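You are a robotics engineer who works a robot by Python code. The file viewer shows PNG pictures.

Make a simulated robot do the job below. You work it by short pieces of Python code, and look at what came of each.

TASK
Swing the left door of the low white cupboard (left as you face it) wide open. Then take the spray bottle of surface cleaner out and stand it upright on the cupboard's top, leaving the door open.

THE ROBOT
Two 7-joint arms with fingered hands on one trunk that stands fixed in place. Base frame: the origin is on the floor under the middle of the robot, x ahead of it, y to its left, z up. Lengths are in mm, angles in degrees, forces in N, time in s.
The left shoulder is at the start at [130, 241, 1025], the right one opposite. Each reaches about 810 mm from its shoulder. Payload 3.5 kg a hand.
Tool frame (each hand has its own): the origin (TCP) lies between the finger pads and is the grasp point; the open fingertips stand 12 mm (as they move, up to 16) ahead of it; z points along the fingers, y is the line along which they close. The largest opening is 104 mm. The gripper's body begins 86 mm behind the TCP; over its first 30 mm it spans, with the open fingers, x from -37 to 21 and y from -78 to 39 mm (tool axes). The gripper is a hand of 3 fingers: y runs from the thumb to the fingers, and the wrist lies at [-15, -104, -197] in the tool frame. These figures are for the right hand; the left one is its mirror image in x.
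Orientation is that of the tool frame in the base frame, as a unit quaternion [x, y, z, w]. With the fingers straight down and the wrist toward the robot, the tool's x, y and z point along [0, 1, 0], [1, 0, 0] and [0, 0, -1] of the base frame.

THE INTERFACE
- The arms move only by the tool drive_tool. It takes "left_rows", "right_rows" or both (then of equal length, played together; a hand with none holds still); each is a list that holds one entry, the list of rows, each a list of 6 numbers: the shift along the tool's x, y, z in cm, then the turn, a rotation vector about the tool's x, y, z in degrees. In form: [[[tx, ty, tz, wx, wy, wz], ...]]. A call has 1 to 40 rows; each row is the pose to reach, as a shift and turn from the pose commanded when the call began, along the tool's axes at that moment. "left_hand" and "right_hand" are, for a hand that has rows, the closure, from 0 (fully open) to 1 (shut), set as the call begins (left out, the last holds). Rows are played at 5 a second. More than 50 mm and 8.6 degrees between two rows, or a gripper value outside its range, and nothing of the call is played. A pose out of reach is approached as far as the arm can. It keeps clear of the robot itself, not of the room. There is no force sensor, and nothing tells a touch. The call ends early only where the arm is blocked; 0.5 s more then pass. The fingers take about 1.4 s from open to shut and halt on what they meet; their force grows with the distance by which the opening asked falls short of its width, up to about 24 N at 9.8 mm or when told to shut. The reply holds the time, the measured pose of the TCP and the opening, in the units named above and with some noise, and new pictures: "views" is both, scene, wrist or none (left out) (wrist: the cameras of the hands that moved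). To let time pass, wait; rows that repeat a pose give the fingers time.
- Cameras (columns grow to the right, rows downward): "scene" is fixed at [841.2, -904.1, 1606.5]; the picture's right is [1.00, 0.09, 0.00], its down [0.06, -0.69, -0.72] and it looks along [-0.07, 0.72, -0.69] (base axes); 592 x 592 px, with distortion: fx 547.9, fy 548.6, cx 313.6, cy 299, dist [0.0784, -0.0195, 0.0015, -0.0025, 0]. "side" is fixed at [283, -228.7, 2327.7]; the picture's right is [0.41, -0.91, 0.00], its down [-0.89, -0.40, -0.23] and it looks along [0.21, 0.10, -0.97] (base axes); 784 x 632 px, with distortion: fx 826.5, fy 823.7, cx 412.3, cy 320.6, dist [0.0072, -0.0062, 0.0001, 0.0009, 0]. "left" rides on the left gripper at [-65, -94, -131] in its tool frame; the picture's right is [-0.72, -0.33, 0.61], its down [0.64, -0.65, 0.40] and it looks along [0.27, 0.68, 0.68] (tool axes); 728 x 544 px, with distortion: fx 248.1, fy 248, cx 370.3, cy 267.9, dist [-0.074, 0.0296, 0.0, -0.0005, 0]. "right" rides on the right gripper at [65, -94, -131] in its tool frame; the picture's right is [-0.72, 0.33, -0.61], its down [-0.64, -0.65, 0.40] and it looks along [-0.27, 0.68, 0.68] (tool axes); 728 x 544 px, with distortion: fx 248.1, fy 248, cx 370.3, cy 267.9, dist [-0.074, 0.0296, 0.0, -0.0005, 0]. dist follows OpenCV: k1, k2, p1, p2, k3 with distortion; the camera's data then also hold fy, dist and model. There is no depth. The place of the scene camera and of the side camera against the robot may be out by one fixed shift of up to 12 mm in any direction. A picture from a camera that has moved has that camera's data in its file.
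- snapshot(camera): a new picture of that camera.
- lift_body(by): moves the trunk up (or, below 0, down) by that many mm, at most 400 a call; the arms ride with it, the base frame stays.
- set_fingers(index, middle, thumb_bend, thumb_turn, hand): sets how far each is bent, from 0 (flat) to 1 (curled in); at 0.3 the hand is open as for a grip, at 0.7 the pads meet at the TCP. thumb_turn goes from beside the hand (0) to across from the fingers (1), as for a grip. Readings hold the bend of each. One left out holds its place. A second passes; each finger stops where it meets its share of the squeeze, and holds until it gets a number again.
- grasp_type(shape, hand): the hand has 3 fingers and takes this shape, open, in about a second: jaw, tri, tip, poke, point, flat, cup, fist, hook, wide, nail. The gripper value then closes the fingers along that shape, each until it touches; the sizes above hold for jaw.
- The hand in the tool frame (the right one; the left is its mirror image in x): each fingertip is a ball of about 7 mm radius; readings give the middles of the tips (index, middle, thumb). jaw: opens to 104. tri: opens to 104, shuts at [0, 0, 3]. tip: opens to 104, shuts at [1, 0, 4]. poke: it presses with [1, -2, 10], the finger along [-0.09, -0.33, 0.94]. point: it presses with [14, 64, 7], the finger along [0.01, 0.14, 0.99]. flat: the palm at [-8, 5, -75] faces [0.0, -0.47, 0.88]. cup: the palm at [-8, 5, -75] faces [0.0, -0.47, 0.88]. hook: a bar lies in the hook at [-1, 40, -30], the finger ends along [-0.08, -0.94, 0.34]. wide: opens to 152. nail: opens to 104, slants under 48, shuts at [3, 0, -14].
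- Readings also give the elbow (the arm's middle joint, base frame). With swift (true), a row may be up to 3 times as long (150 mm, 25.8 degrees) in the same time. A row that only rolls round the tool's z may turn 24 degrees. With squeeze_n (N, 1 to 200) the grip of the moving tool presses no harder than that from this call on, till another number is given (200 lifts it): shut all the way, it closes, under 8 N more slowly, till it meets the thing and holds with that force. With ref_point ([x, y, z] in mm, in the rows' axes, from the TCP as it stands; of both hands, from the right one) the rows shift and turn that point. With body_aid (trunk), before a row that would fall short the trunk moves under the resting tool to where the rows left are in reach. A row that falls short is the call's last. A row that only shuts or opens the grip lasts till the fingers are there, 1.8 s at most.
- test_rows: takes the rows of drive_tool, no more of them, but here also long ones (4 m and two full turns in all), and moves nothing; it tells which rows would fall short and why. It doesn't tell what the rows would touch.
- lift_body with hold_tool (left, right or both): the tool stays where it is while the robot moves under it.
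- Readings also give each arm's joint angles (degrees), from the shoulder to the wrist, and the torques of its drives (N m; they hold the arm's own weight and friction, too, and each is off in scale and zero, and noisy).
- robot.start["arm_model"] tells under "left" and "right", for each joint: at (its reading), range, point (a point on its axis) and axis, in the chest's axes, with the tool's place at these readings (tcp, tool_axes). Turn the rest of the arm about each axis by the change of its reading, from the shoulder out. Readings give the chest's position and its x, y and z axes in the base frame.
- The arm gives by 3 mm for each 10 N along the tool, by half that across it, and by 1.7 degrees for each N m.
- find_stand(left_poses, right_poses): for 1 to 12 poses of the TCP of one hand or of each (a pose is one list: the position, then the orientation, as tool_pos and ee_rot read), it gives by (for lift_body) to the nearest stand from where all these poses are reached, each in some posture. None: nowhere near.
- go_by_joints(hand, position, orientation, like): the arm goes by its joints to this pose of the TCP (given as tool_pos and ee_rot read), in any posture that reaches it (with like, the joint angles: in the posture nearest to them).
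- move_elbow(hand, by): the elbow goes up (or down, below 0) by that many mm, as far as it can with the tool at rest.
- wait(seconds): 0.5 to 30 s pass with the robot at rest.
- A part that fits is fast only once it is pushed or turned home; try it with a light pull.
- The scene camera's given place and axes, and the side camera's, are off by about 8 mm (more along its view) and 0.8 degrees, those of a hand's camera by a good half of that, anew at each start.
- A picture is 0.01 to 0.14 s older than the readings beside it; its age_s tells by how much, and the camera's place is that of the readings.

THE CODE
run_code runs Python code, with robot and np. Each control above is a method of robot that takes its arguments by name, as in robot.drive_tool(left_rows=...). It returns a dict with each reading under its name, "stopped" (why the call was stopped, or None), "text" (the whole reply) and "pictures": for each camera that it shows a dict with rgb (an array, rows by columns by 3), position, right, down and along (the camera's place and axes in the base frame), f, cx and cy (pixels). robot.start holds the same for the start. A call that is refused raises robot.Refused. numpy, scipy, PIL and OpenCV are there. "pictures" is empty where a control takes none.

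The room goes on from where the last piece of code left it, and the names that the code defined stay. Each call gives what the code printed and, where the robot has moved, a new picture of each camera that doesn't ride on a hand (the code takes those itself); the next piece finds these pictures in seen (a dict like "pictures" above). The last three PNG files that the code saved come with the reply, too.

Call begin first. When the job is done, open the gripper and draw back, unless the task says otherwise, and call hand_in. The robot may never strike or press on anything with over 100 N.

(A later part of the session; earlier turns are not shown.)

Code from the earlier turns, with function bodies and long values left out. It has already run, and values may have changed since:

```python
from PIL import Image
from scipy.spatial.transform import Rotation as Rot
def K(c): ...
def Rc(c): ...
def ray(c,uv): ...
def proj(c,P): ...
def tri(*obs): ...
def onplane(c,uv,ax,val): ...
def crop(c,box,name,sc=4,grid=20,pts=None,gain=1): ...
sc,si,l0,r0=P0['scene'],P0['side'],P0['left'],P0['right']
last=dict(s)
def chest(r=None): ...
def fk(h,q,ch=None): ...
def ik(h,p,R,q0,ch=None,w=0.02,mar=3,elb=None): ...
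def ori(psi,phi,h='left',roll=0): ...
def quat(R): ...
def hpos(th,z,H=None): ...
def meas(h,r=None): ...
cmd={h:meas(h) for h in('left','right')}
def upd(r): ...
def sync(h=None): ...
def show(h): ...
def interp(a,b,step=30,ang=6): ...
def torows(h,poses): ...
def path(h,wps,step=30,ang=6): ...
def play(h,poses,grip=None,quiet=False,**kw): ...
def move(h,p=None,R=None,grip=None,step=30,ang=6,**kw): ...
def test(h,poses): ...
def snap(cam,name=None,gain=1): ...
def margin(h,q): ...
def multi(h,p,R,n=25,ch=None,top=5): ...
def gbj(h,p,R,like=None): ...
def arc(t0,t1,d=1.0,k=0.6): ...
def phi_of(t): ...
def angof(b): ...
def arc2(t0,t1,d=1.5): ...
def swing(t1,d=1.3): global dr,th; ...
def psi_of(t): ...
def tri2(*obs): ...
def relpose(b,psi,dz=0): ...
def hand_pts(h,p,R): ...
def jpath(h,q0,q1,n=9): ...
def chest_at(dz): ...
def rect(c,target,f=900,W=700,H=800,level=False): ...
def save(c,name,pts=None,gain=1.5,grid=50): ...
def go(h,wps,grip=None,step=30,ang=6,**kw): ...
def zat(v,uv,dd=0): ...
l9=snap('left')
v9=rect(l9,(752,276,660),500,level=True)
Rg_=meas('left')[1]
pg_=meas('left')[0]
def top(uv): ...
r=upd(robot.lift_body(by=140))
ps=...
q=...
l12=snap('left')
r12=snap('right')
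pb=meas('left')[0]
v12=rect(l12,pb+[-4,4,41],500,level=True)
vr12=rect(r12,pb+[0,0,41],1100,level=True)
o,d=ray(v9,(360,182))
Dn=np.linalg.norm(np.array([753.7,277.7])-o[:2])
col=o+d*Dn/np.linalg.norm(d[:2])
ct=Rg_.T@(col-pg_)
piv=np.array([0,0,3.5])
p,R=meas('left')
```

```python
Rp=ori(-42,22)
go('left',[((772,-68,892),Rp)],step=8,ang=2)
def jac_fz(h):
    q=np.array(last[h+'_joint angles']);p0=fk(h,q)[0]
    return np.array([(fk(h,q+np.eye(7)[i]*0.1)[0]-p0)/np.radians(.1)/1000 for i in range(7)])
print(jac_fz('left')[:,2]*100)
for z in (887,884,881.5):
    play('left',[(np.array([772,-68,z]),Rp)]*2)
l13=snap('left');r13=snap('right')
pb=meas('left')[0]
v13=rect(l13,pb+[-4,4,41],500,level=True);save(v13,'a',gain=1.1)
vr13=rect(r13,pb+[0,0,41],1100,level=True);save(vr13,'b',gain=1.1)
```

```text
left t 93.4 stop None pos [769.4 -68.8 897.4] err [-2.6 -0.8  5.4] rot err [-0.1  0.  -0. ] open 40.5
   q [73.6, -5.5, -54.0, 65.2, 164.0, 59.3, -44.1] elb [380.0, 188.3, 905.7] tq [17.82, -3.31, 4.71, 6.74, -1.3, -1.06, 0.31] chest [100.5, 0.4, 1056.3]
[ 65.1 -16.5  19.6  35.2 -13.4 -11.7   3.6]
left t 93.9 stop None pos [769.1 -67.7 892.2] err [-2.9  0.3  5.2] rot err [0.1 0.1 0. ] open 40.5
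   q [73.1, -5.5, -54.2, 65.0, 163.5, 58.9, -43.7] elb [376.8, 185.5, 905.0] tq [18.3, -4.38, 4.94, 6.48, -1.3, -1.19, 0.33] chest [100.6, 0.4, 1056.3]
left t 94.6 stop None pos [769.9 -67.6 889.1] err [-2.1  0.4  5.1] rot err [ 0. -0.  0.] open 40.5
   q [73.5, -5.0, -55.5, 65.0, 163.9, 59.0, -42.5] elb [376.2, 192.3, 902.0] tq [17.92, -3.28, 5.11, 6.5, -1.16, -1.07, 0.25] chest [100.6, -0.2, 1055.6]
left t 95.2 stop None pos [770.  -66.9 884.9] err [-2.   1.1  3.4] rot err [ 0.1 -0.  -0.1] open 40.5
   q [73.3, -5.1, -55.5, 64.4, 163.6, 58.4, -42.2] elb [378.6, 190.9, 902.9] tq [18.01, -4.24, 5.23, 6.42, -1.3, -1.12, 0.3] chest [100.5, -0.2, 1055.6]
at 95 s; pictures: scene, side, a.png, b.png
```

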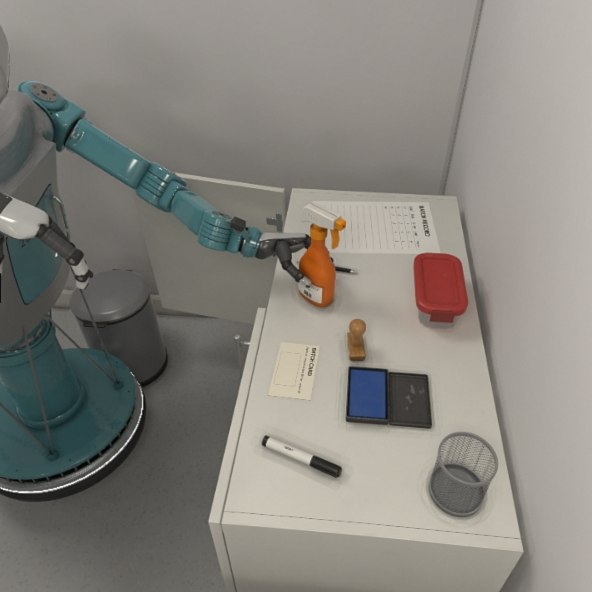

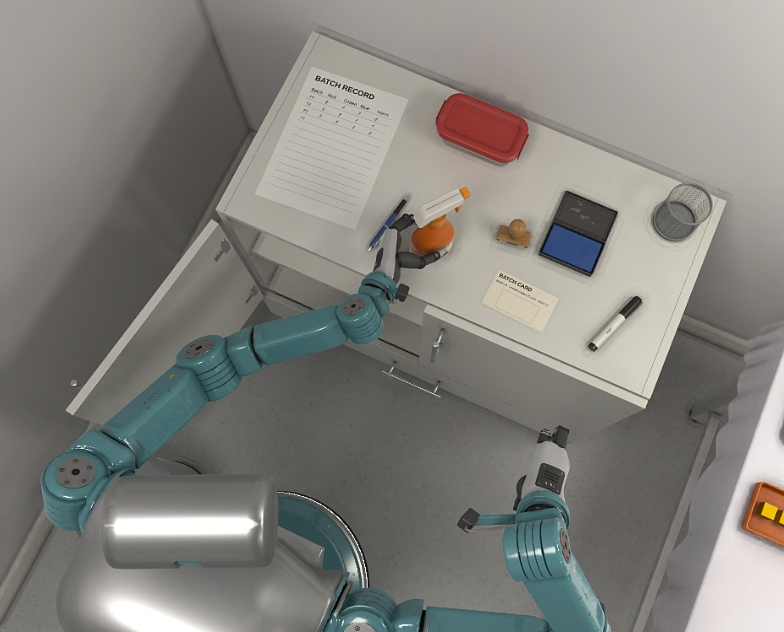

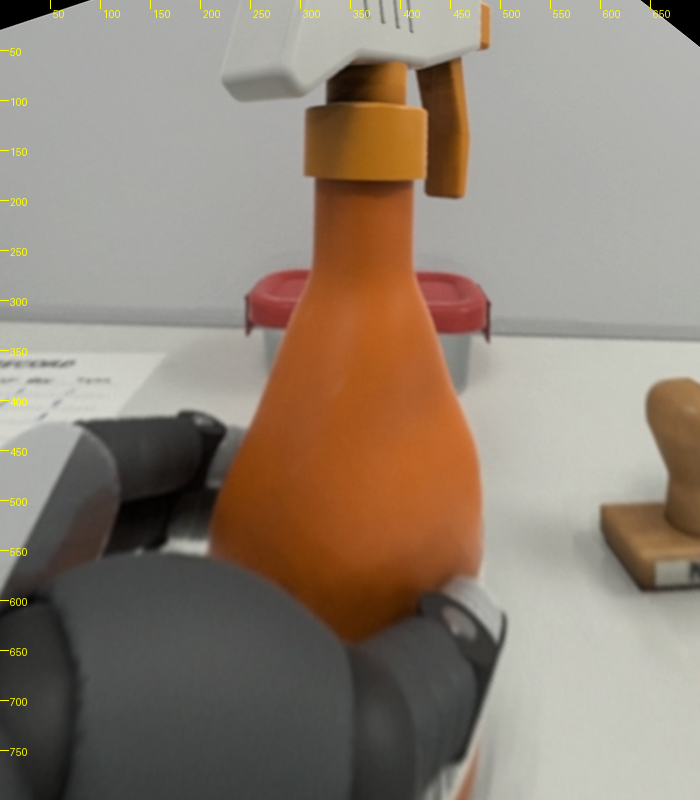

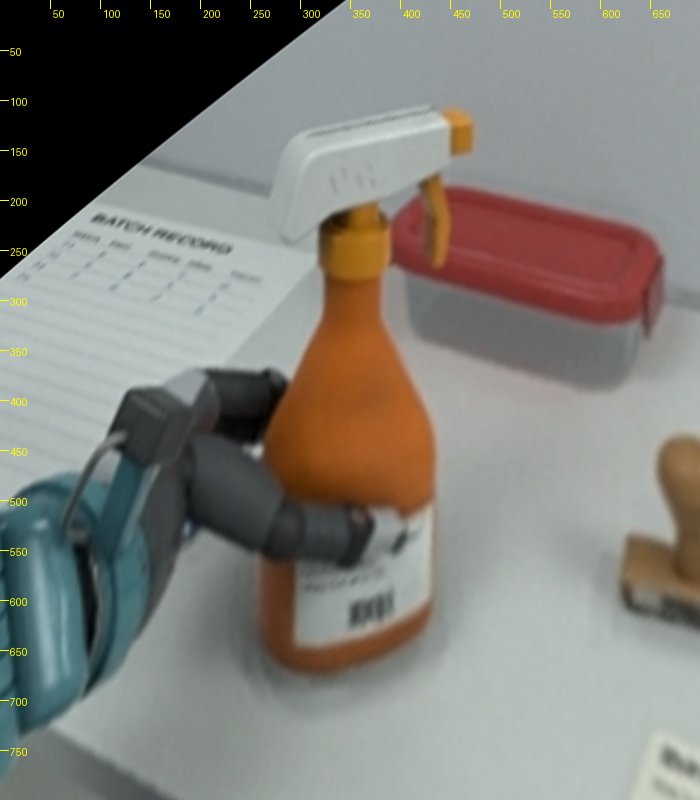

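```python
z=881.5
for k in range(6):
    z-=2
    play('left',[(np.array([772,-68,z]),Rp)]*2)
    t=last['left_joint torques']
    if t[4]+t[5]>-1.35: break
l13=snap('left');r13=snap('right')
pb=meas('left')[0]
v13=rect(l13,pb+[-4,4,41],500,level=True);save(v13,'a',gain=1.1)
vr13=rect(r13,pb+[0,0,41],1100,level=True);save(vr13,'b',gain=1.1)
```

```text
left t 95.7 stop None pos [769.8 -67.7 884.2] err [-2.2  0.3  4.7] rot err [ 0.1 -0.  -0.1] open 40.5
   q [73.1, -5.1, -55.6, 64.3, 163.3, 58.2, -42.0] elb [379.5, 187.9, 900.9] tq [17.77, -4.17, 4.89, 6.22, -1.31, -1.13, 0.31] chest [100.5, -0.2, 1055.6]
left t 96.3 stop None pos [769.7 -69.  882.1] err [-2.3 -1.   4.6] rot err [-0.  -0.2  0. ] open 40.5
   q [73.4, -5.0, -56.8, 63.8, 163.5, 58.0, -40.7] elb [376.5, 191.0, 904.4] tq [16.21, -2.84, 4.61, 5.78, -0.88, -0.8, 0.25] chest [100.0, -0.3, 1056.9]
left t 96.9 stop None pos [769.7 -69.  881.6] err [-2.3 -1.   6.1] rot err [ 0.2 -0.2 -0.1] open 40.5
   q [73.3, -5.0, -56.8, 63.6, 163.2, 57.8, -40.6] elb [377.1, 192.2, 903.1] tq [13.66, -2.93, 3.84, 4.28, -0.34, -0.52, 0.16] chest [99.7, -0.2, 1056.9]
at 97 s; pictures: scene, side, a.png, b.png
```

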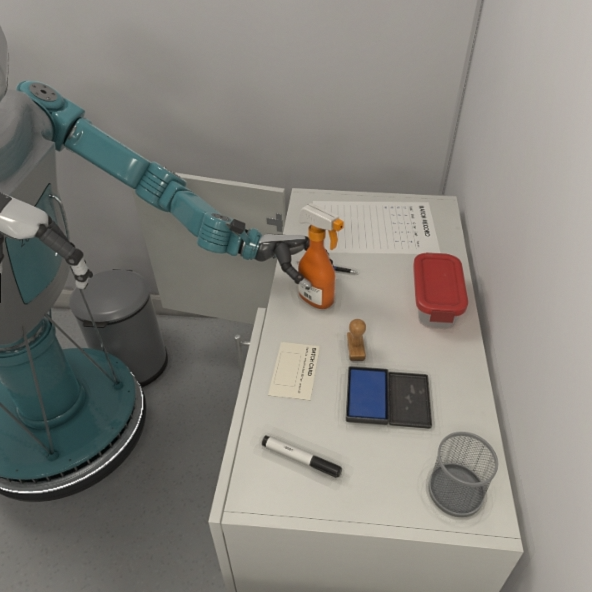

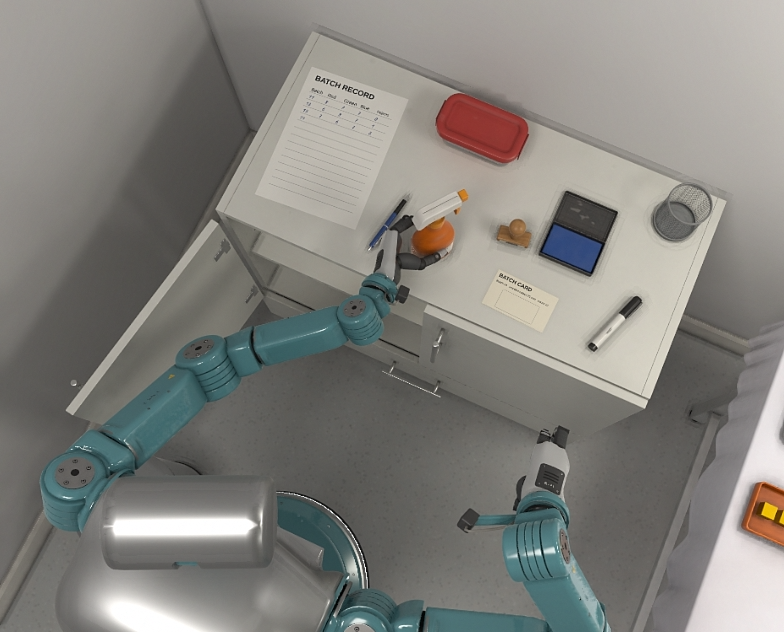

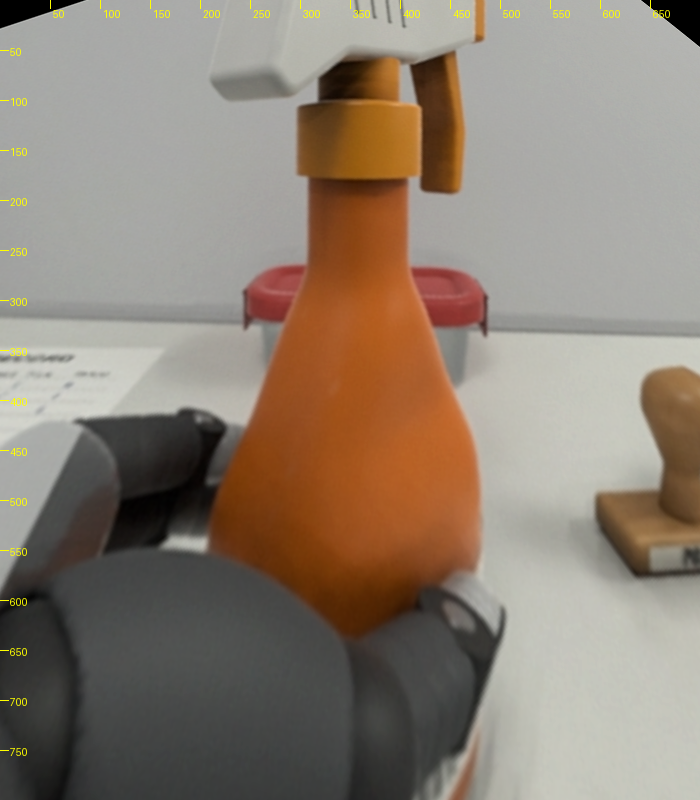

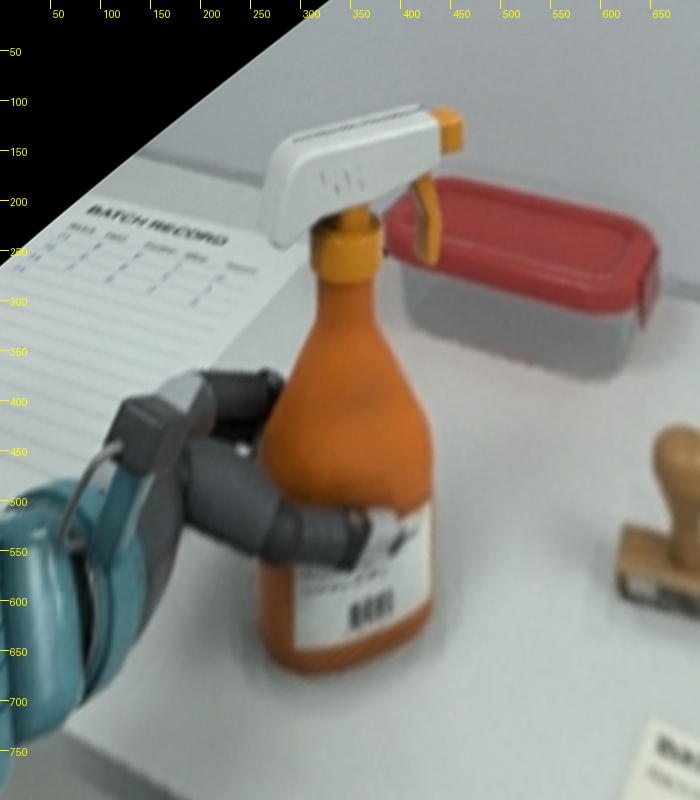

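```python
play('left',[cmd['left']]*3,grip=0.52)
play('left',[cmd['left']]*3,grip=0.1)
r14=snap('right');vr14=rect(r14,pb+[0,0,41],1100,level=True);save(vr14,'b',gain=1.1)
l14=snap('left','a')
```

```text
left t 98.1 stop None pos [768.2 -67.5 878.5] err [-3.8  0.5  3. ] rot err [0.2 0.1 0.1] open 51.8
   q [73.2, -5.0, -56.8, 63.4, 163.3, 57.8, -40.6] elb [375.1, 189.3, 900.9] tq [15.28, -2.62, 4.1, 4.74, -0.5, -0.4, 0.1] chest [99.7, -0.3, 1056.9]
left t 100.1 stop None pos [769.1 -68.6 878.8] err [-2.9 -0.6  3.3] rot err [ 0. -0.  0.] open 95.1
   q [73.2, -5.0, -56.8, 63.4, 163.2, 57.6, -40.5] elb [375.1, 189.3, 900.9] tq [14.45, -3.22, 3.89, 4.5, -0.57, -0.47, 0.15] chest [99.8, -0.3, 1056.9]
at 100 s; pictures: scene, side, b.png, a.png
```

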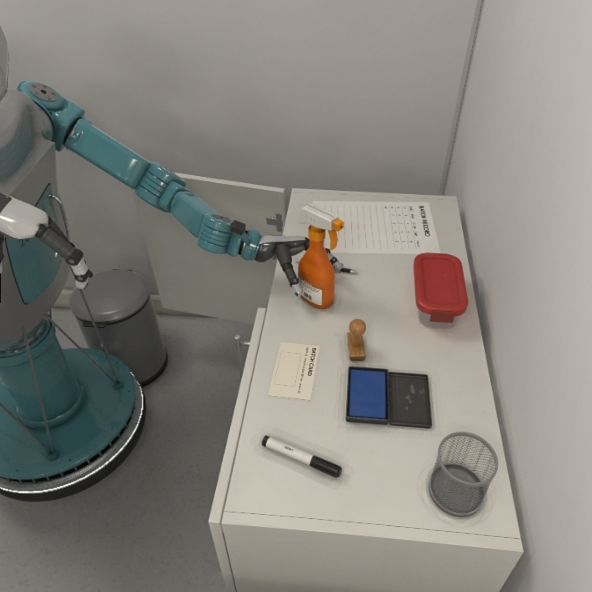

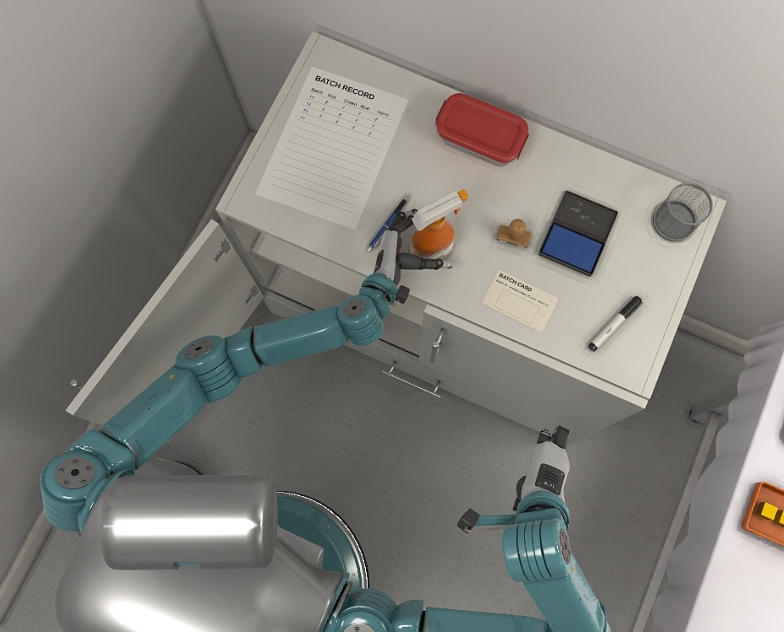

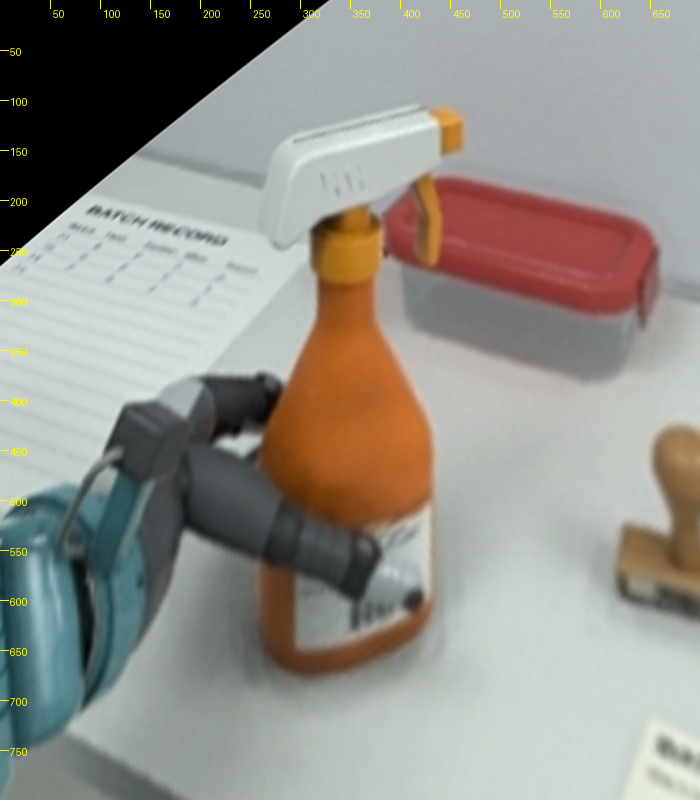

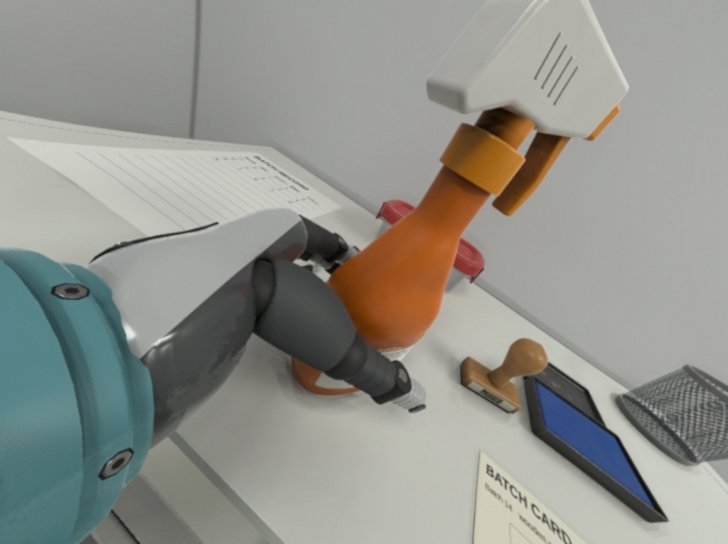

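```python
fr=np.array([np.cos(np.radians(-40)),np.sin(np.radians(-40)),0]);p0=cmd['left'][0]
go('left',[(p0-fr*70+[0,0,12],Rp),(p0-fr*140+[0,0,45],Rp)],step=12)
go('left',[((690,130,950),ori(-55,22)),((810,140,940),ori(-72,22))],step=22,ang=4)
l15=snap('left','c')
v15=rect(l15,(765,-66,900),1300,level=False);save(v15,'a',gain=1.1)
```

```text
left t 103.2 stop None pos [664.2  22.8 924.8] err [-0.6  0.8  4.3] rot err [0.1 0.1 0. ] open 95.1
   q [53.7, 6.9, -41.3, 110.0, 164.0, 77.3, -63.1] elb [321.6, 260.5, 826.0] tq [11.54, -1.67, 3.67, 4.79, -0.47, -0.79, 0.14] chest [100.4, 0.2, 1056.4]
NOT MOVED left hand would fall short: row 2, 3, 4, 5, 6, 7, 8, 9, 10, 11, 12 (row 2: joint 5 at its end (1 is at the shoulder); short by 8.0 mm and 1.0 degrees; another posture of the arm reaches the last pose; with body_aid the robot looks for a place from which the rows are in reach)
left fingertips at the last pose, as now bent (base frame): [[861.0, 151.0, 947.0], [859.0, 157.0, 932.0], [757.0, 121.0, 942.0]]
at 103 s; pictures: scene, side, c.png, a.png
```

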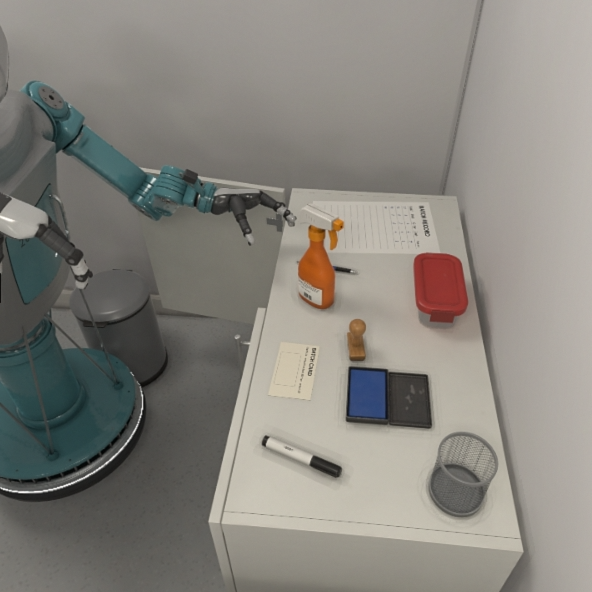

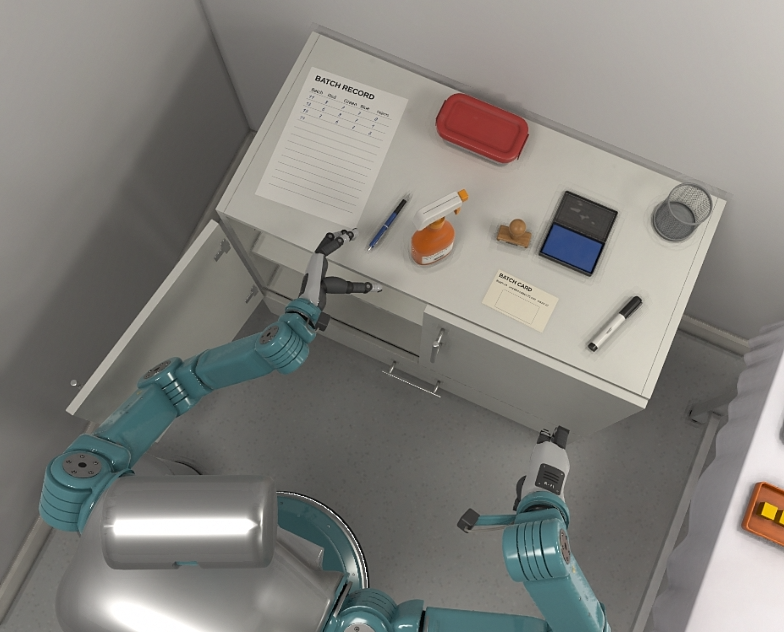

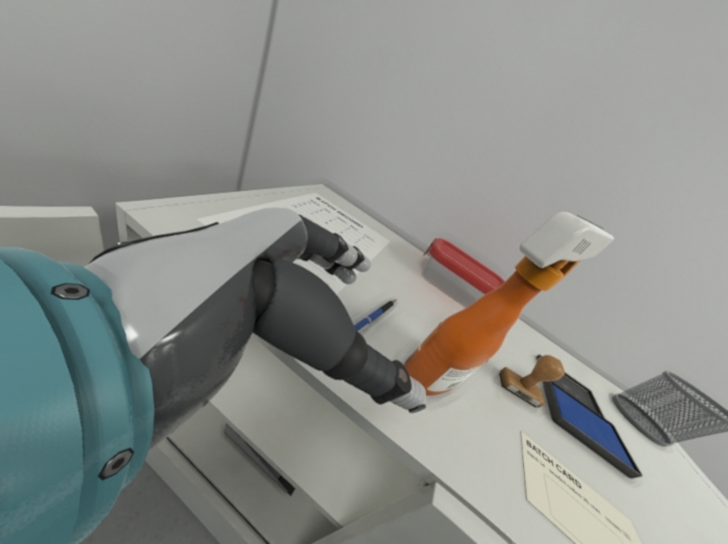

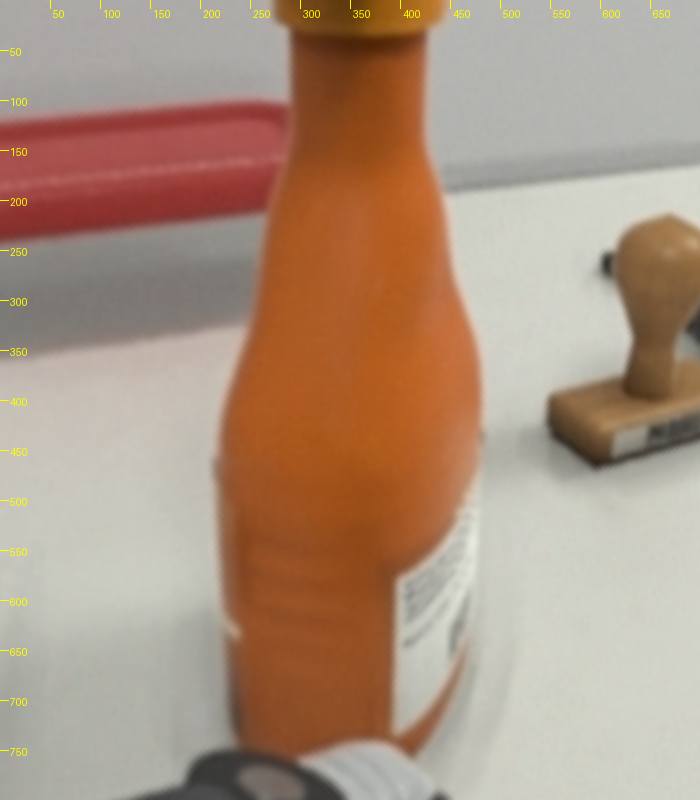

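```python
wps=[((590,70,900),ori(-35,17)),((565,110,800),ori(-30,12)),((565,130,690),ori(-32,8))]
ps=path('left',wps,25,5)
q=np.array(last['left_joint angles']);mx=0
for i,(p,RR) in enumerate(ps):
    q,e=ik('left',p,RR,q)
    if i%3==0 or i==len(ps)-1:
        pts=fk('left',q)[2];print(p,q,round(e,1),'elb',pts[3],'wr',pts[5])
go('left',wps[:2],grip=0.4,step=25,ang=5)
if last['left_elbow'][1]<310: go('left',wps[2:],step=25,ang=5)
l16=snap('left','c',1.5)
v16=rect(l16,(900,-120,560),420,W=800,H=700);save(v16,'a',gain=1.8)
```

```text
[646.1  34.  915.4] [ 49.2   8.2 -41.7 114.4 160.   77.8 -61.3] 0.0 elb [302.2 264.5 810.2] wr [433.7  76.9 971. ]
[590.  70. 900.] [ 38.   12.9 -43.6 127.1 149.1  80.6 -56. ] 0.0 elb [250.3 288.7 781.7] wr [372.   95.2 943.2]
[575.  94. 840.] [ 27.7  18.3 -45.1 124.3 138.1  70.9 -42.9] 0.0 elb [198.3 316.3 768.1] wr [354.2 108.8 873. ]
[565. 114. 778.] [ 20.6  21.9 -45.7 116.5 126.5  62.  -26.7] 0.0 elb [162.  334.1 765.7] wr [342.7 123.4 801.5]
[565. 126. 712.] [ 18.4  23.3 -46.8 103.3 114.4  53.7  -7.5] 0.0 elb [150.5 340.6 766.4] wr [342.3 140.5 727.3]
[565. 130. 690.] [ 18.5  23.2 -47.6  98.1 109.6  52.   -0.2] 0.0 elb [150.8 340.1 766.3] wr [342.2 146.1 702.5]
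left t 105.4 stop None pos [562.7 108.2 802.6] err [-2.3 -1.8  2.6] rot err [ 0.  -0.2 -0.1] open 63.1
   q [21.7, 20.5, -45.0, 120.9, 129.8, 65.3, -33.3] elb [167.8, 326.1, 764.2] tq [5.79, 0.9, 2.81, 5.3, -0.54, -0.43, 0.1] chest [100.5, 0.1, 1056.4]
at 105 s; pictures: scene, side, c.png, a.png
```

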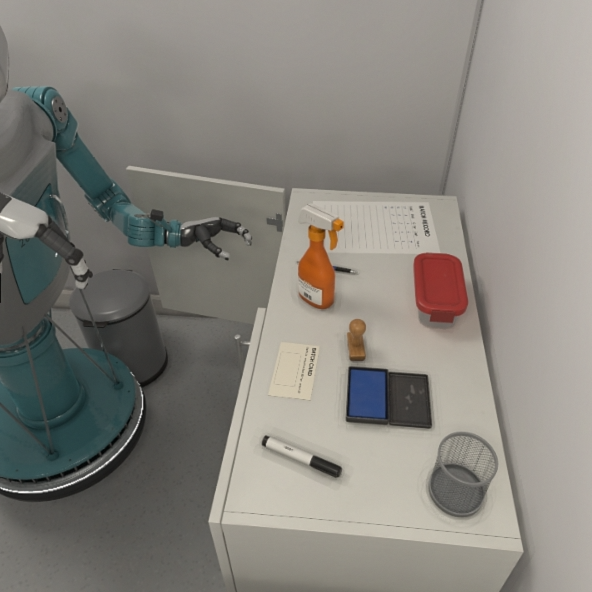

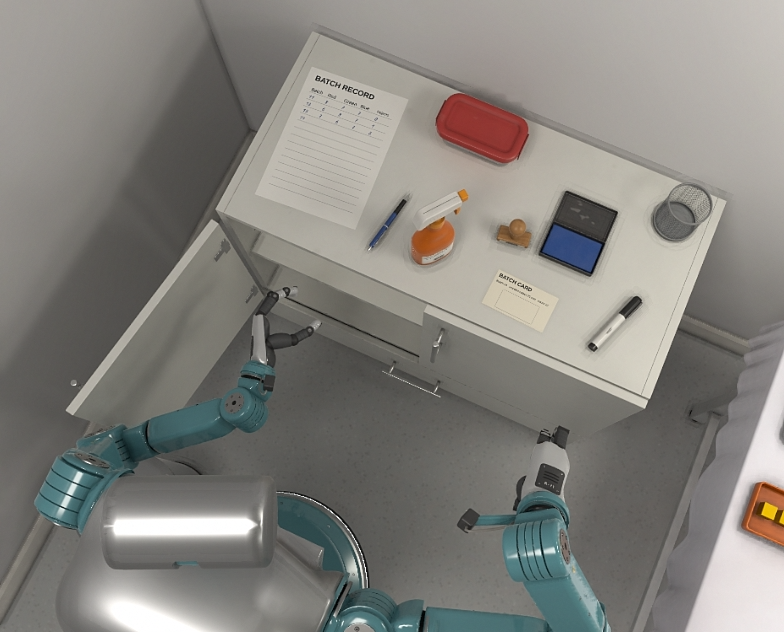

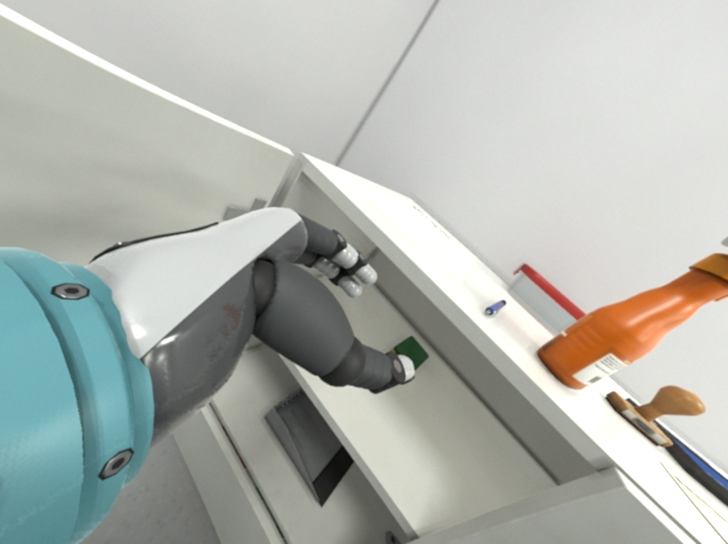

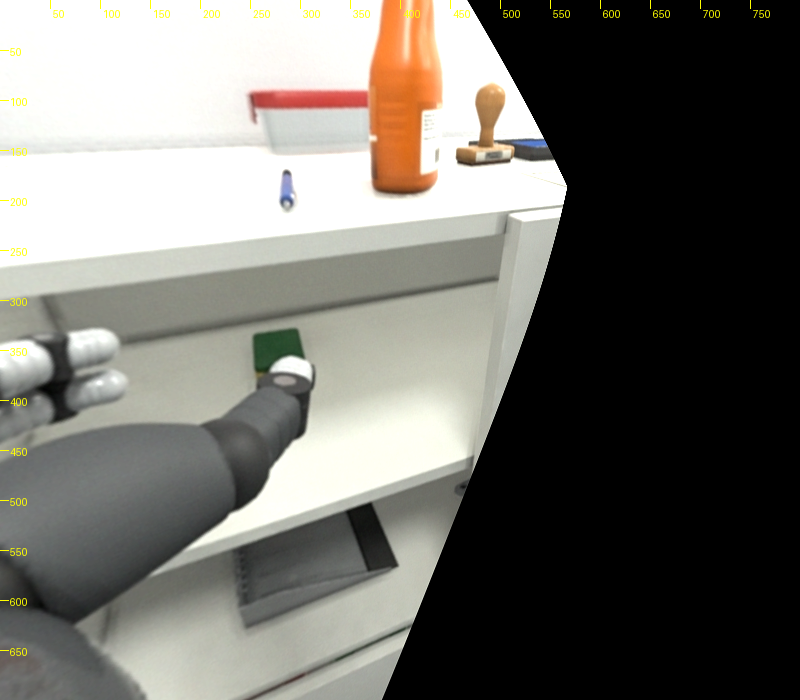

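```python
go('left',[((570,90,810),ori(-24,12))],grip=0.0,step=15,ang=4)
r=upd(robot.lift_body(by=170));sync();show('left');show('right')
upd(robot.wait(seconds=3))
S=snap('side');C=snap('scene')
crop(S,(40,160,540,460),'a',2)
d=np.abs(S['rgb'].astype(int)-si['rgb'].astype(int)).max(2)
Image.fromarray(np.clip(d*3,0,255).astype(np.uint8)).save('b.png')
a=onplane(S,(66,409),2,817);b=onplane(S,(212,219),2,817)
print('door angle',90+np.degrees(np.arctan2(a[1]-b[1],b[0]-a[0])))
```

```text
left t 106.2 stop None pos [568.6  88.5 813.2] err [-1.4 -1.5  3.2] rot err [ 0.  -0.1 -0.3] open 102.3
   q [24.1, 12.4, -47.5, 117.3, 124.0, 72.7, -35.0] elb [181.3, 284.9, 757.0] tq [5.9, -0.78, 2.14, 5.82, -0.61, -0.52, 0.14] chest [100.5, 0.3, 1056.4]
left t 108.8 stop None pos [568.3  91.2 981.7] err [0. 0. 0.] rot err [0. 0. 0.] open 99.2
   q [14.8, 0.9, -34.0, 106.0, 123.6, 58.1, -41.2] elb [129.3, 230.0, 931.7] tq [8.1, -3.0, 1.12, 6.07, -0.47, -0.45, 0.05] chest [40.7, -1.6, 1225.9]
right t 108.8 stop None pos [ 420.9 -369.8 1293.3] err [0. 0. 0.] rot err [0. 0. 0.] open 103.6
   q [103.7, 64.2, -40.2, 105.4, 83.2, -115.1, 34.3] elb [205.4, -504.4, 1262.7] tq [12.45, -0.94, 2.8, -0.53, -0.18, 0.28, 0.1] chest [40.7, -1.6, 1225.9]
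door angle 99.32464128932918
at 112 s; pictures: scene, side, a.png, b.png
```

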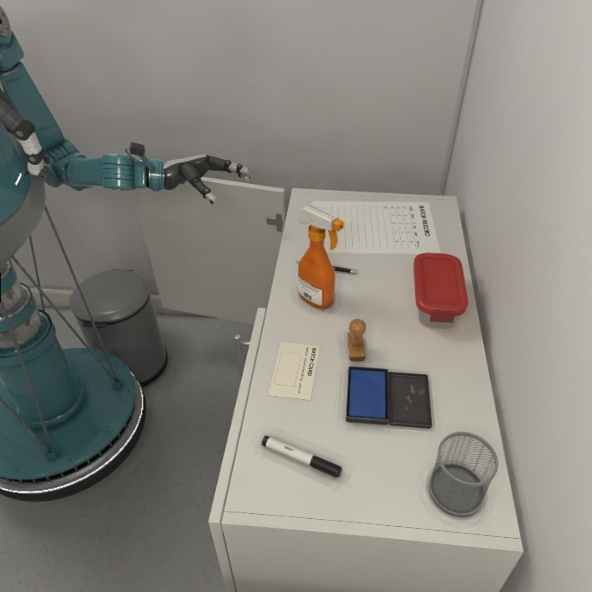

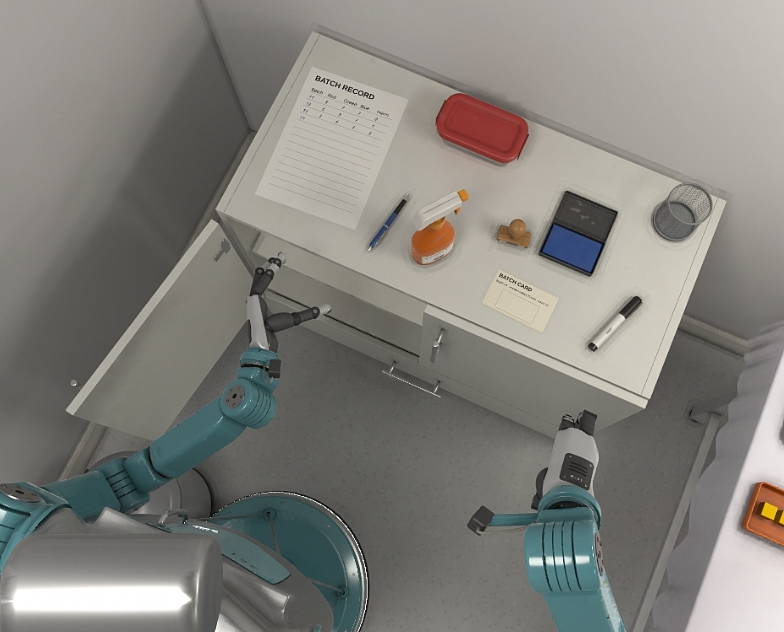

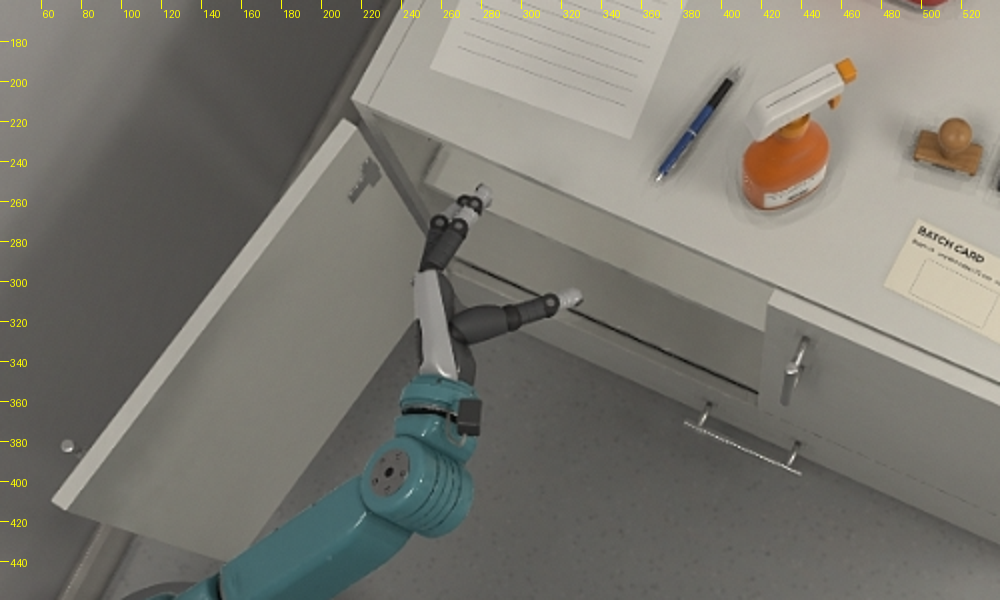

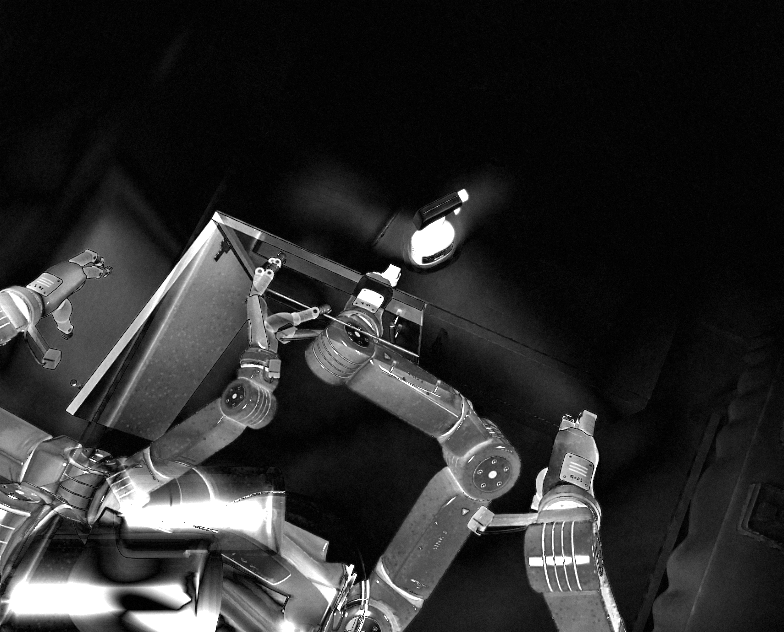

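Request:
hand_in()

```text
Handed in.
```

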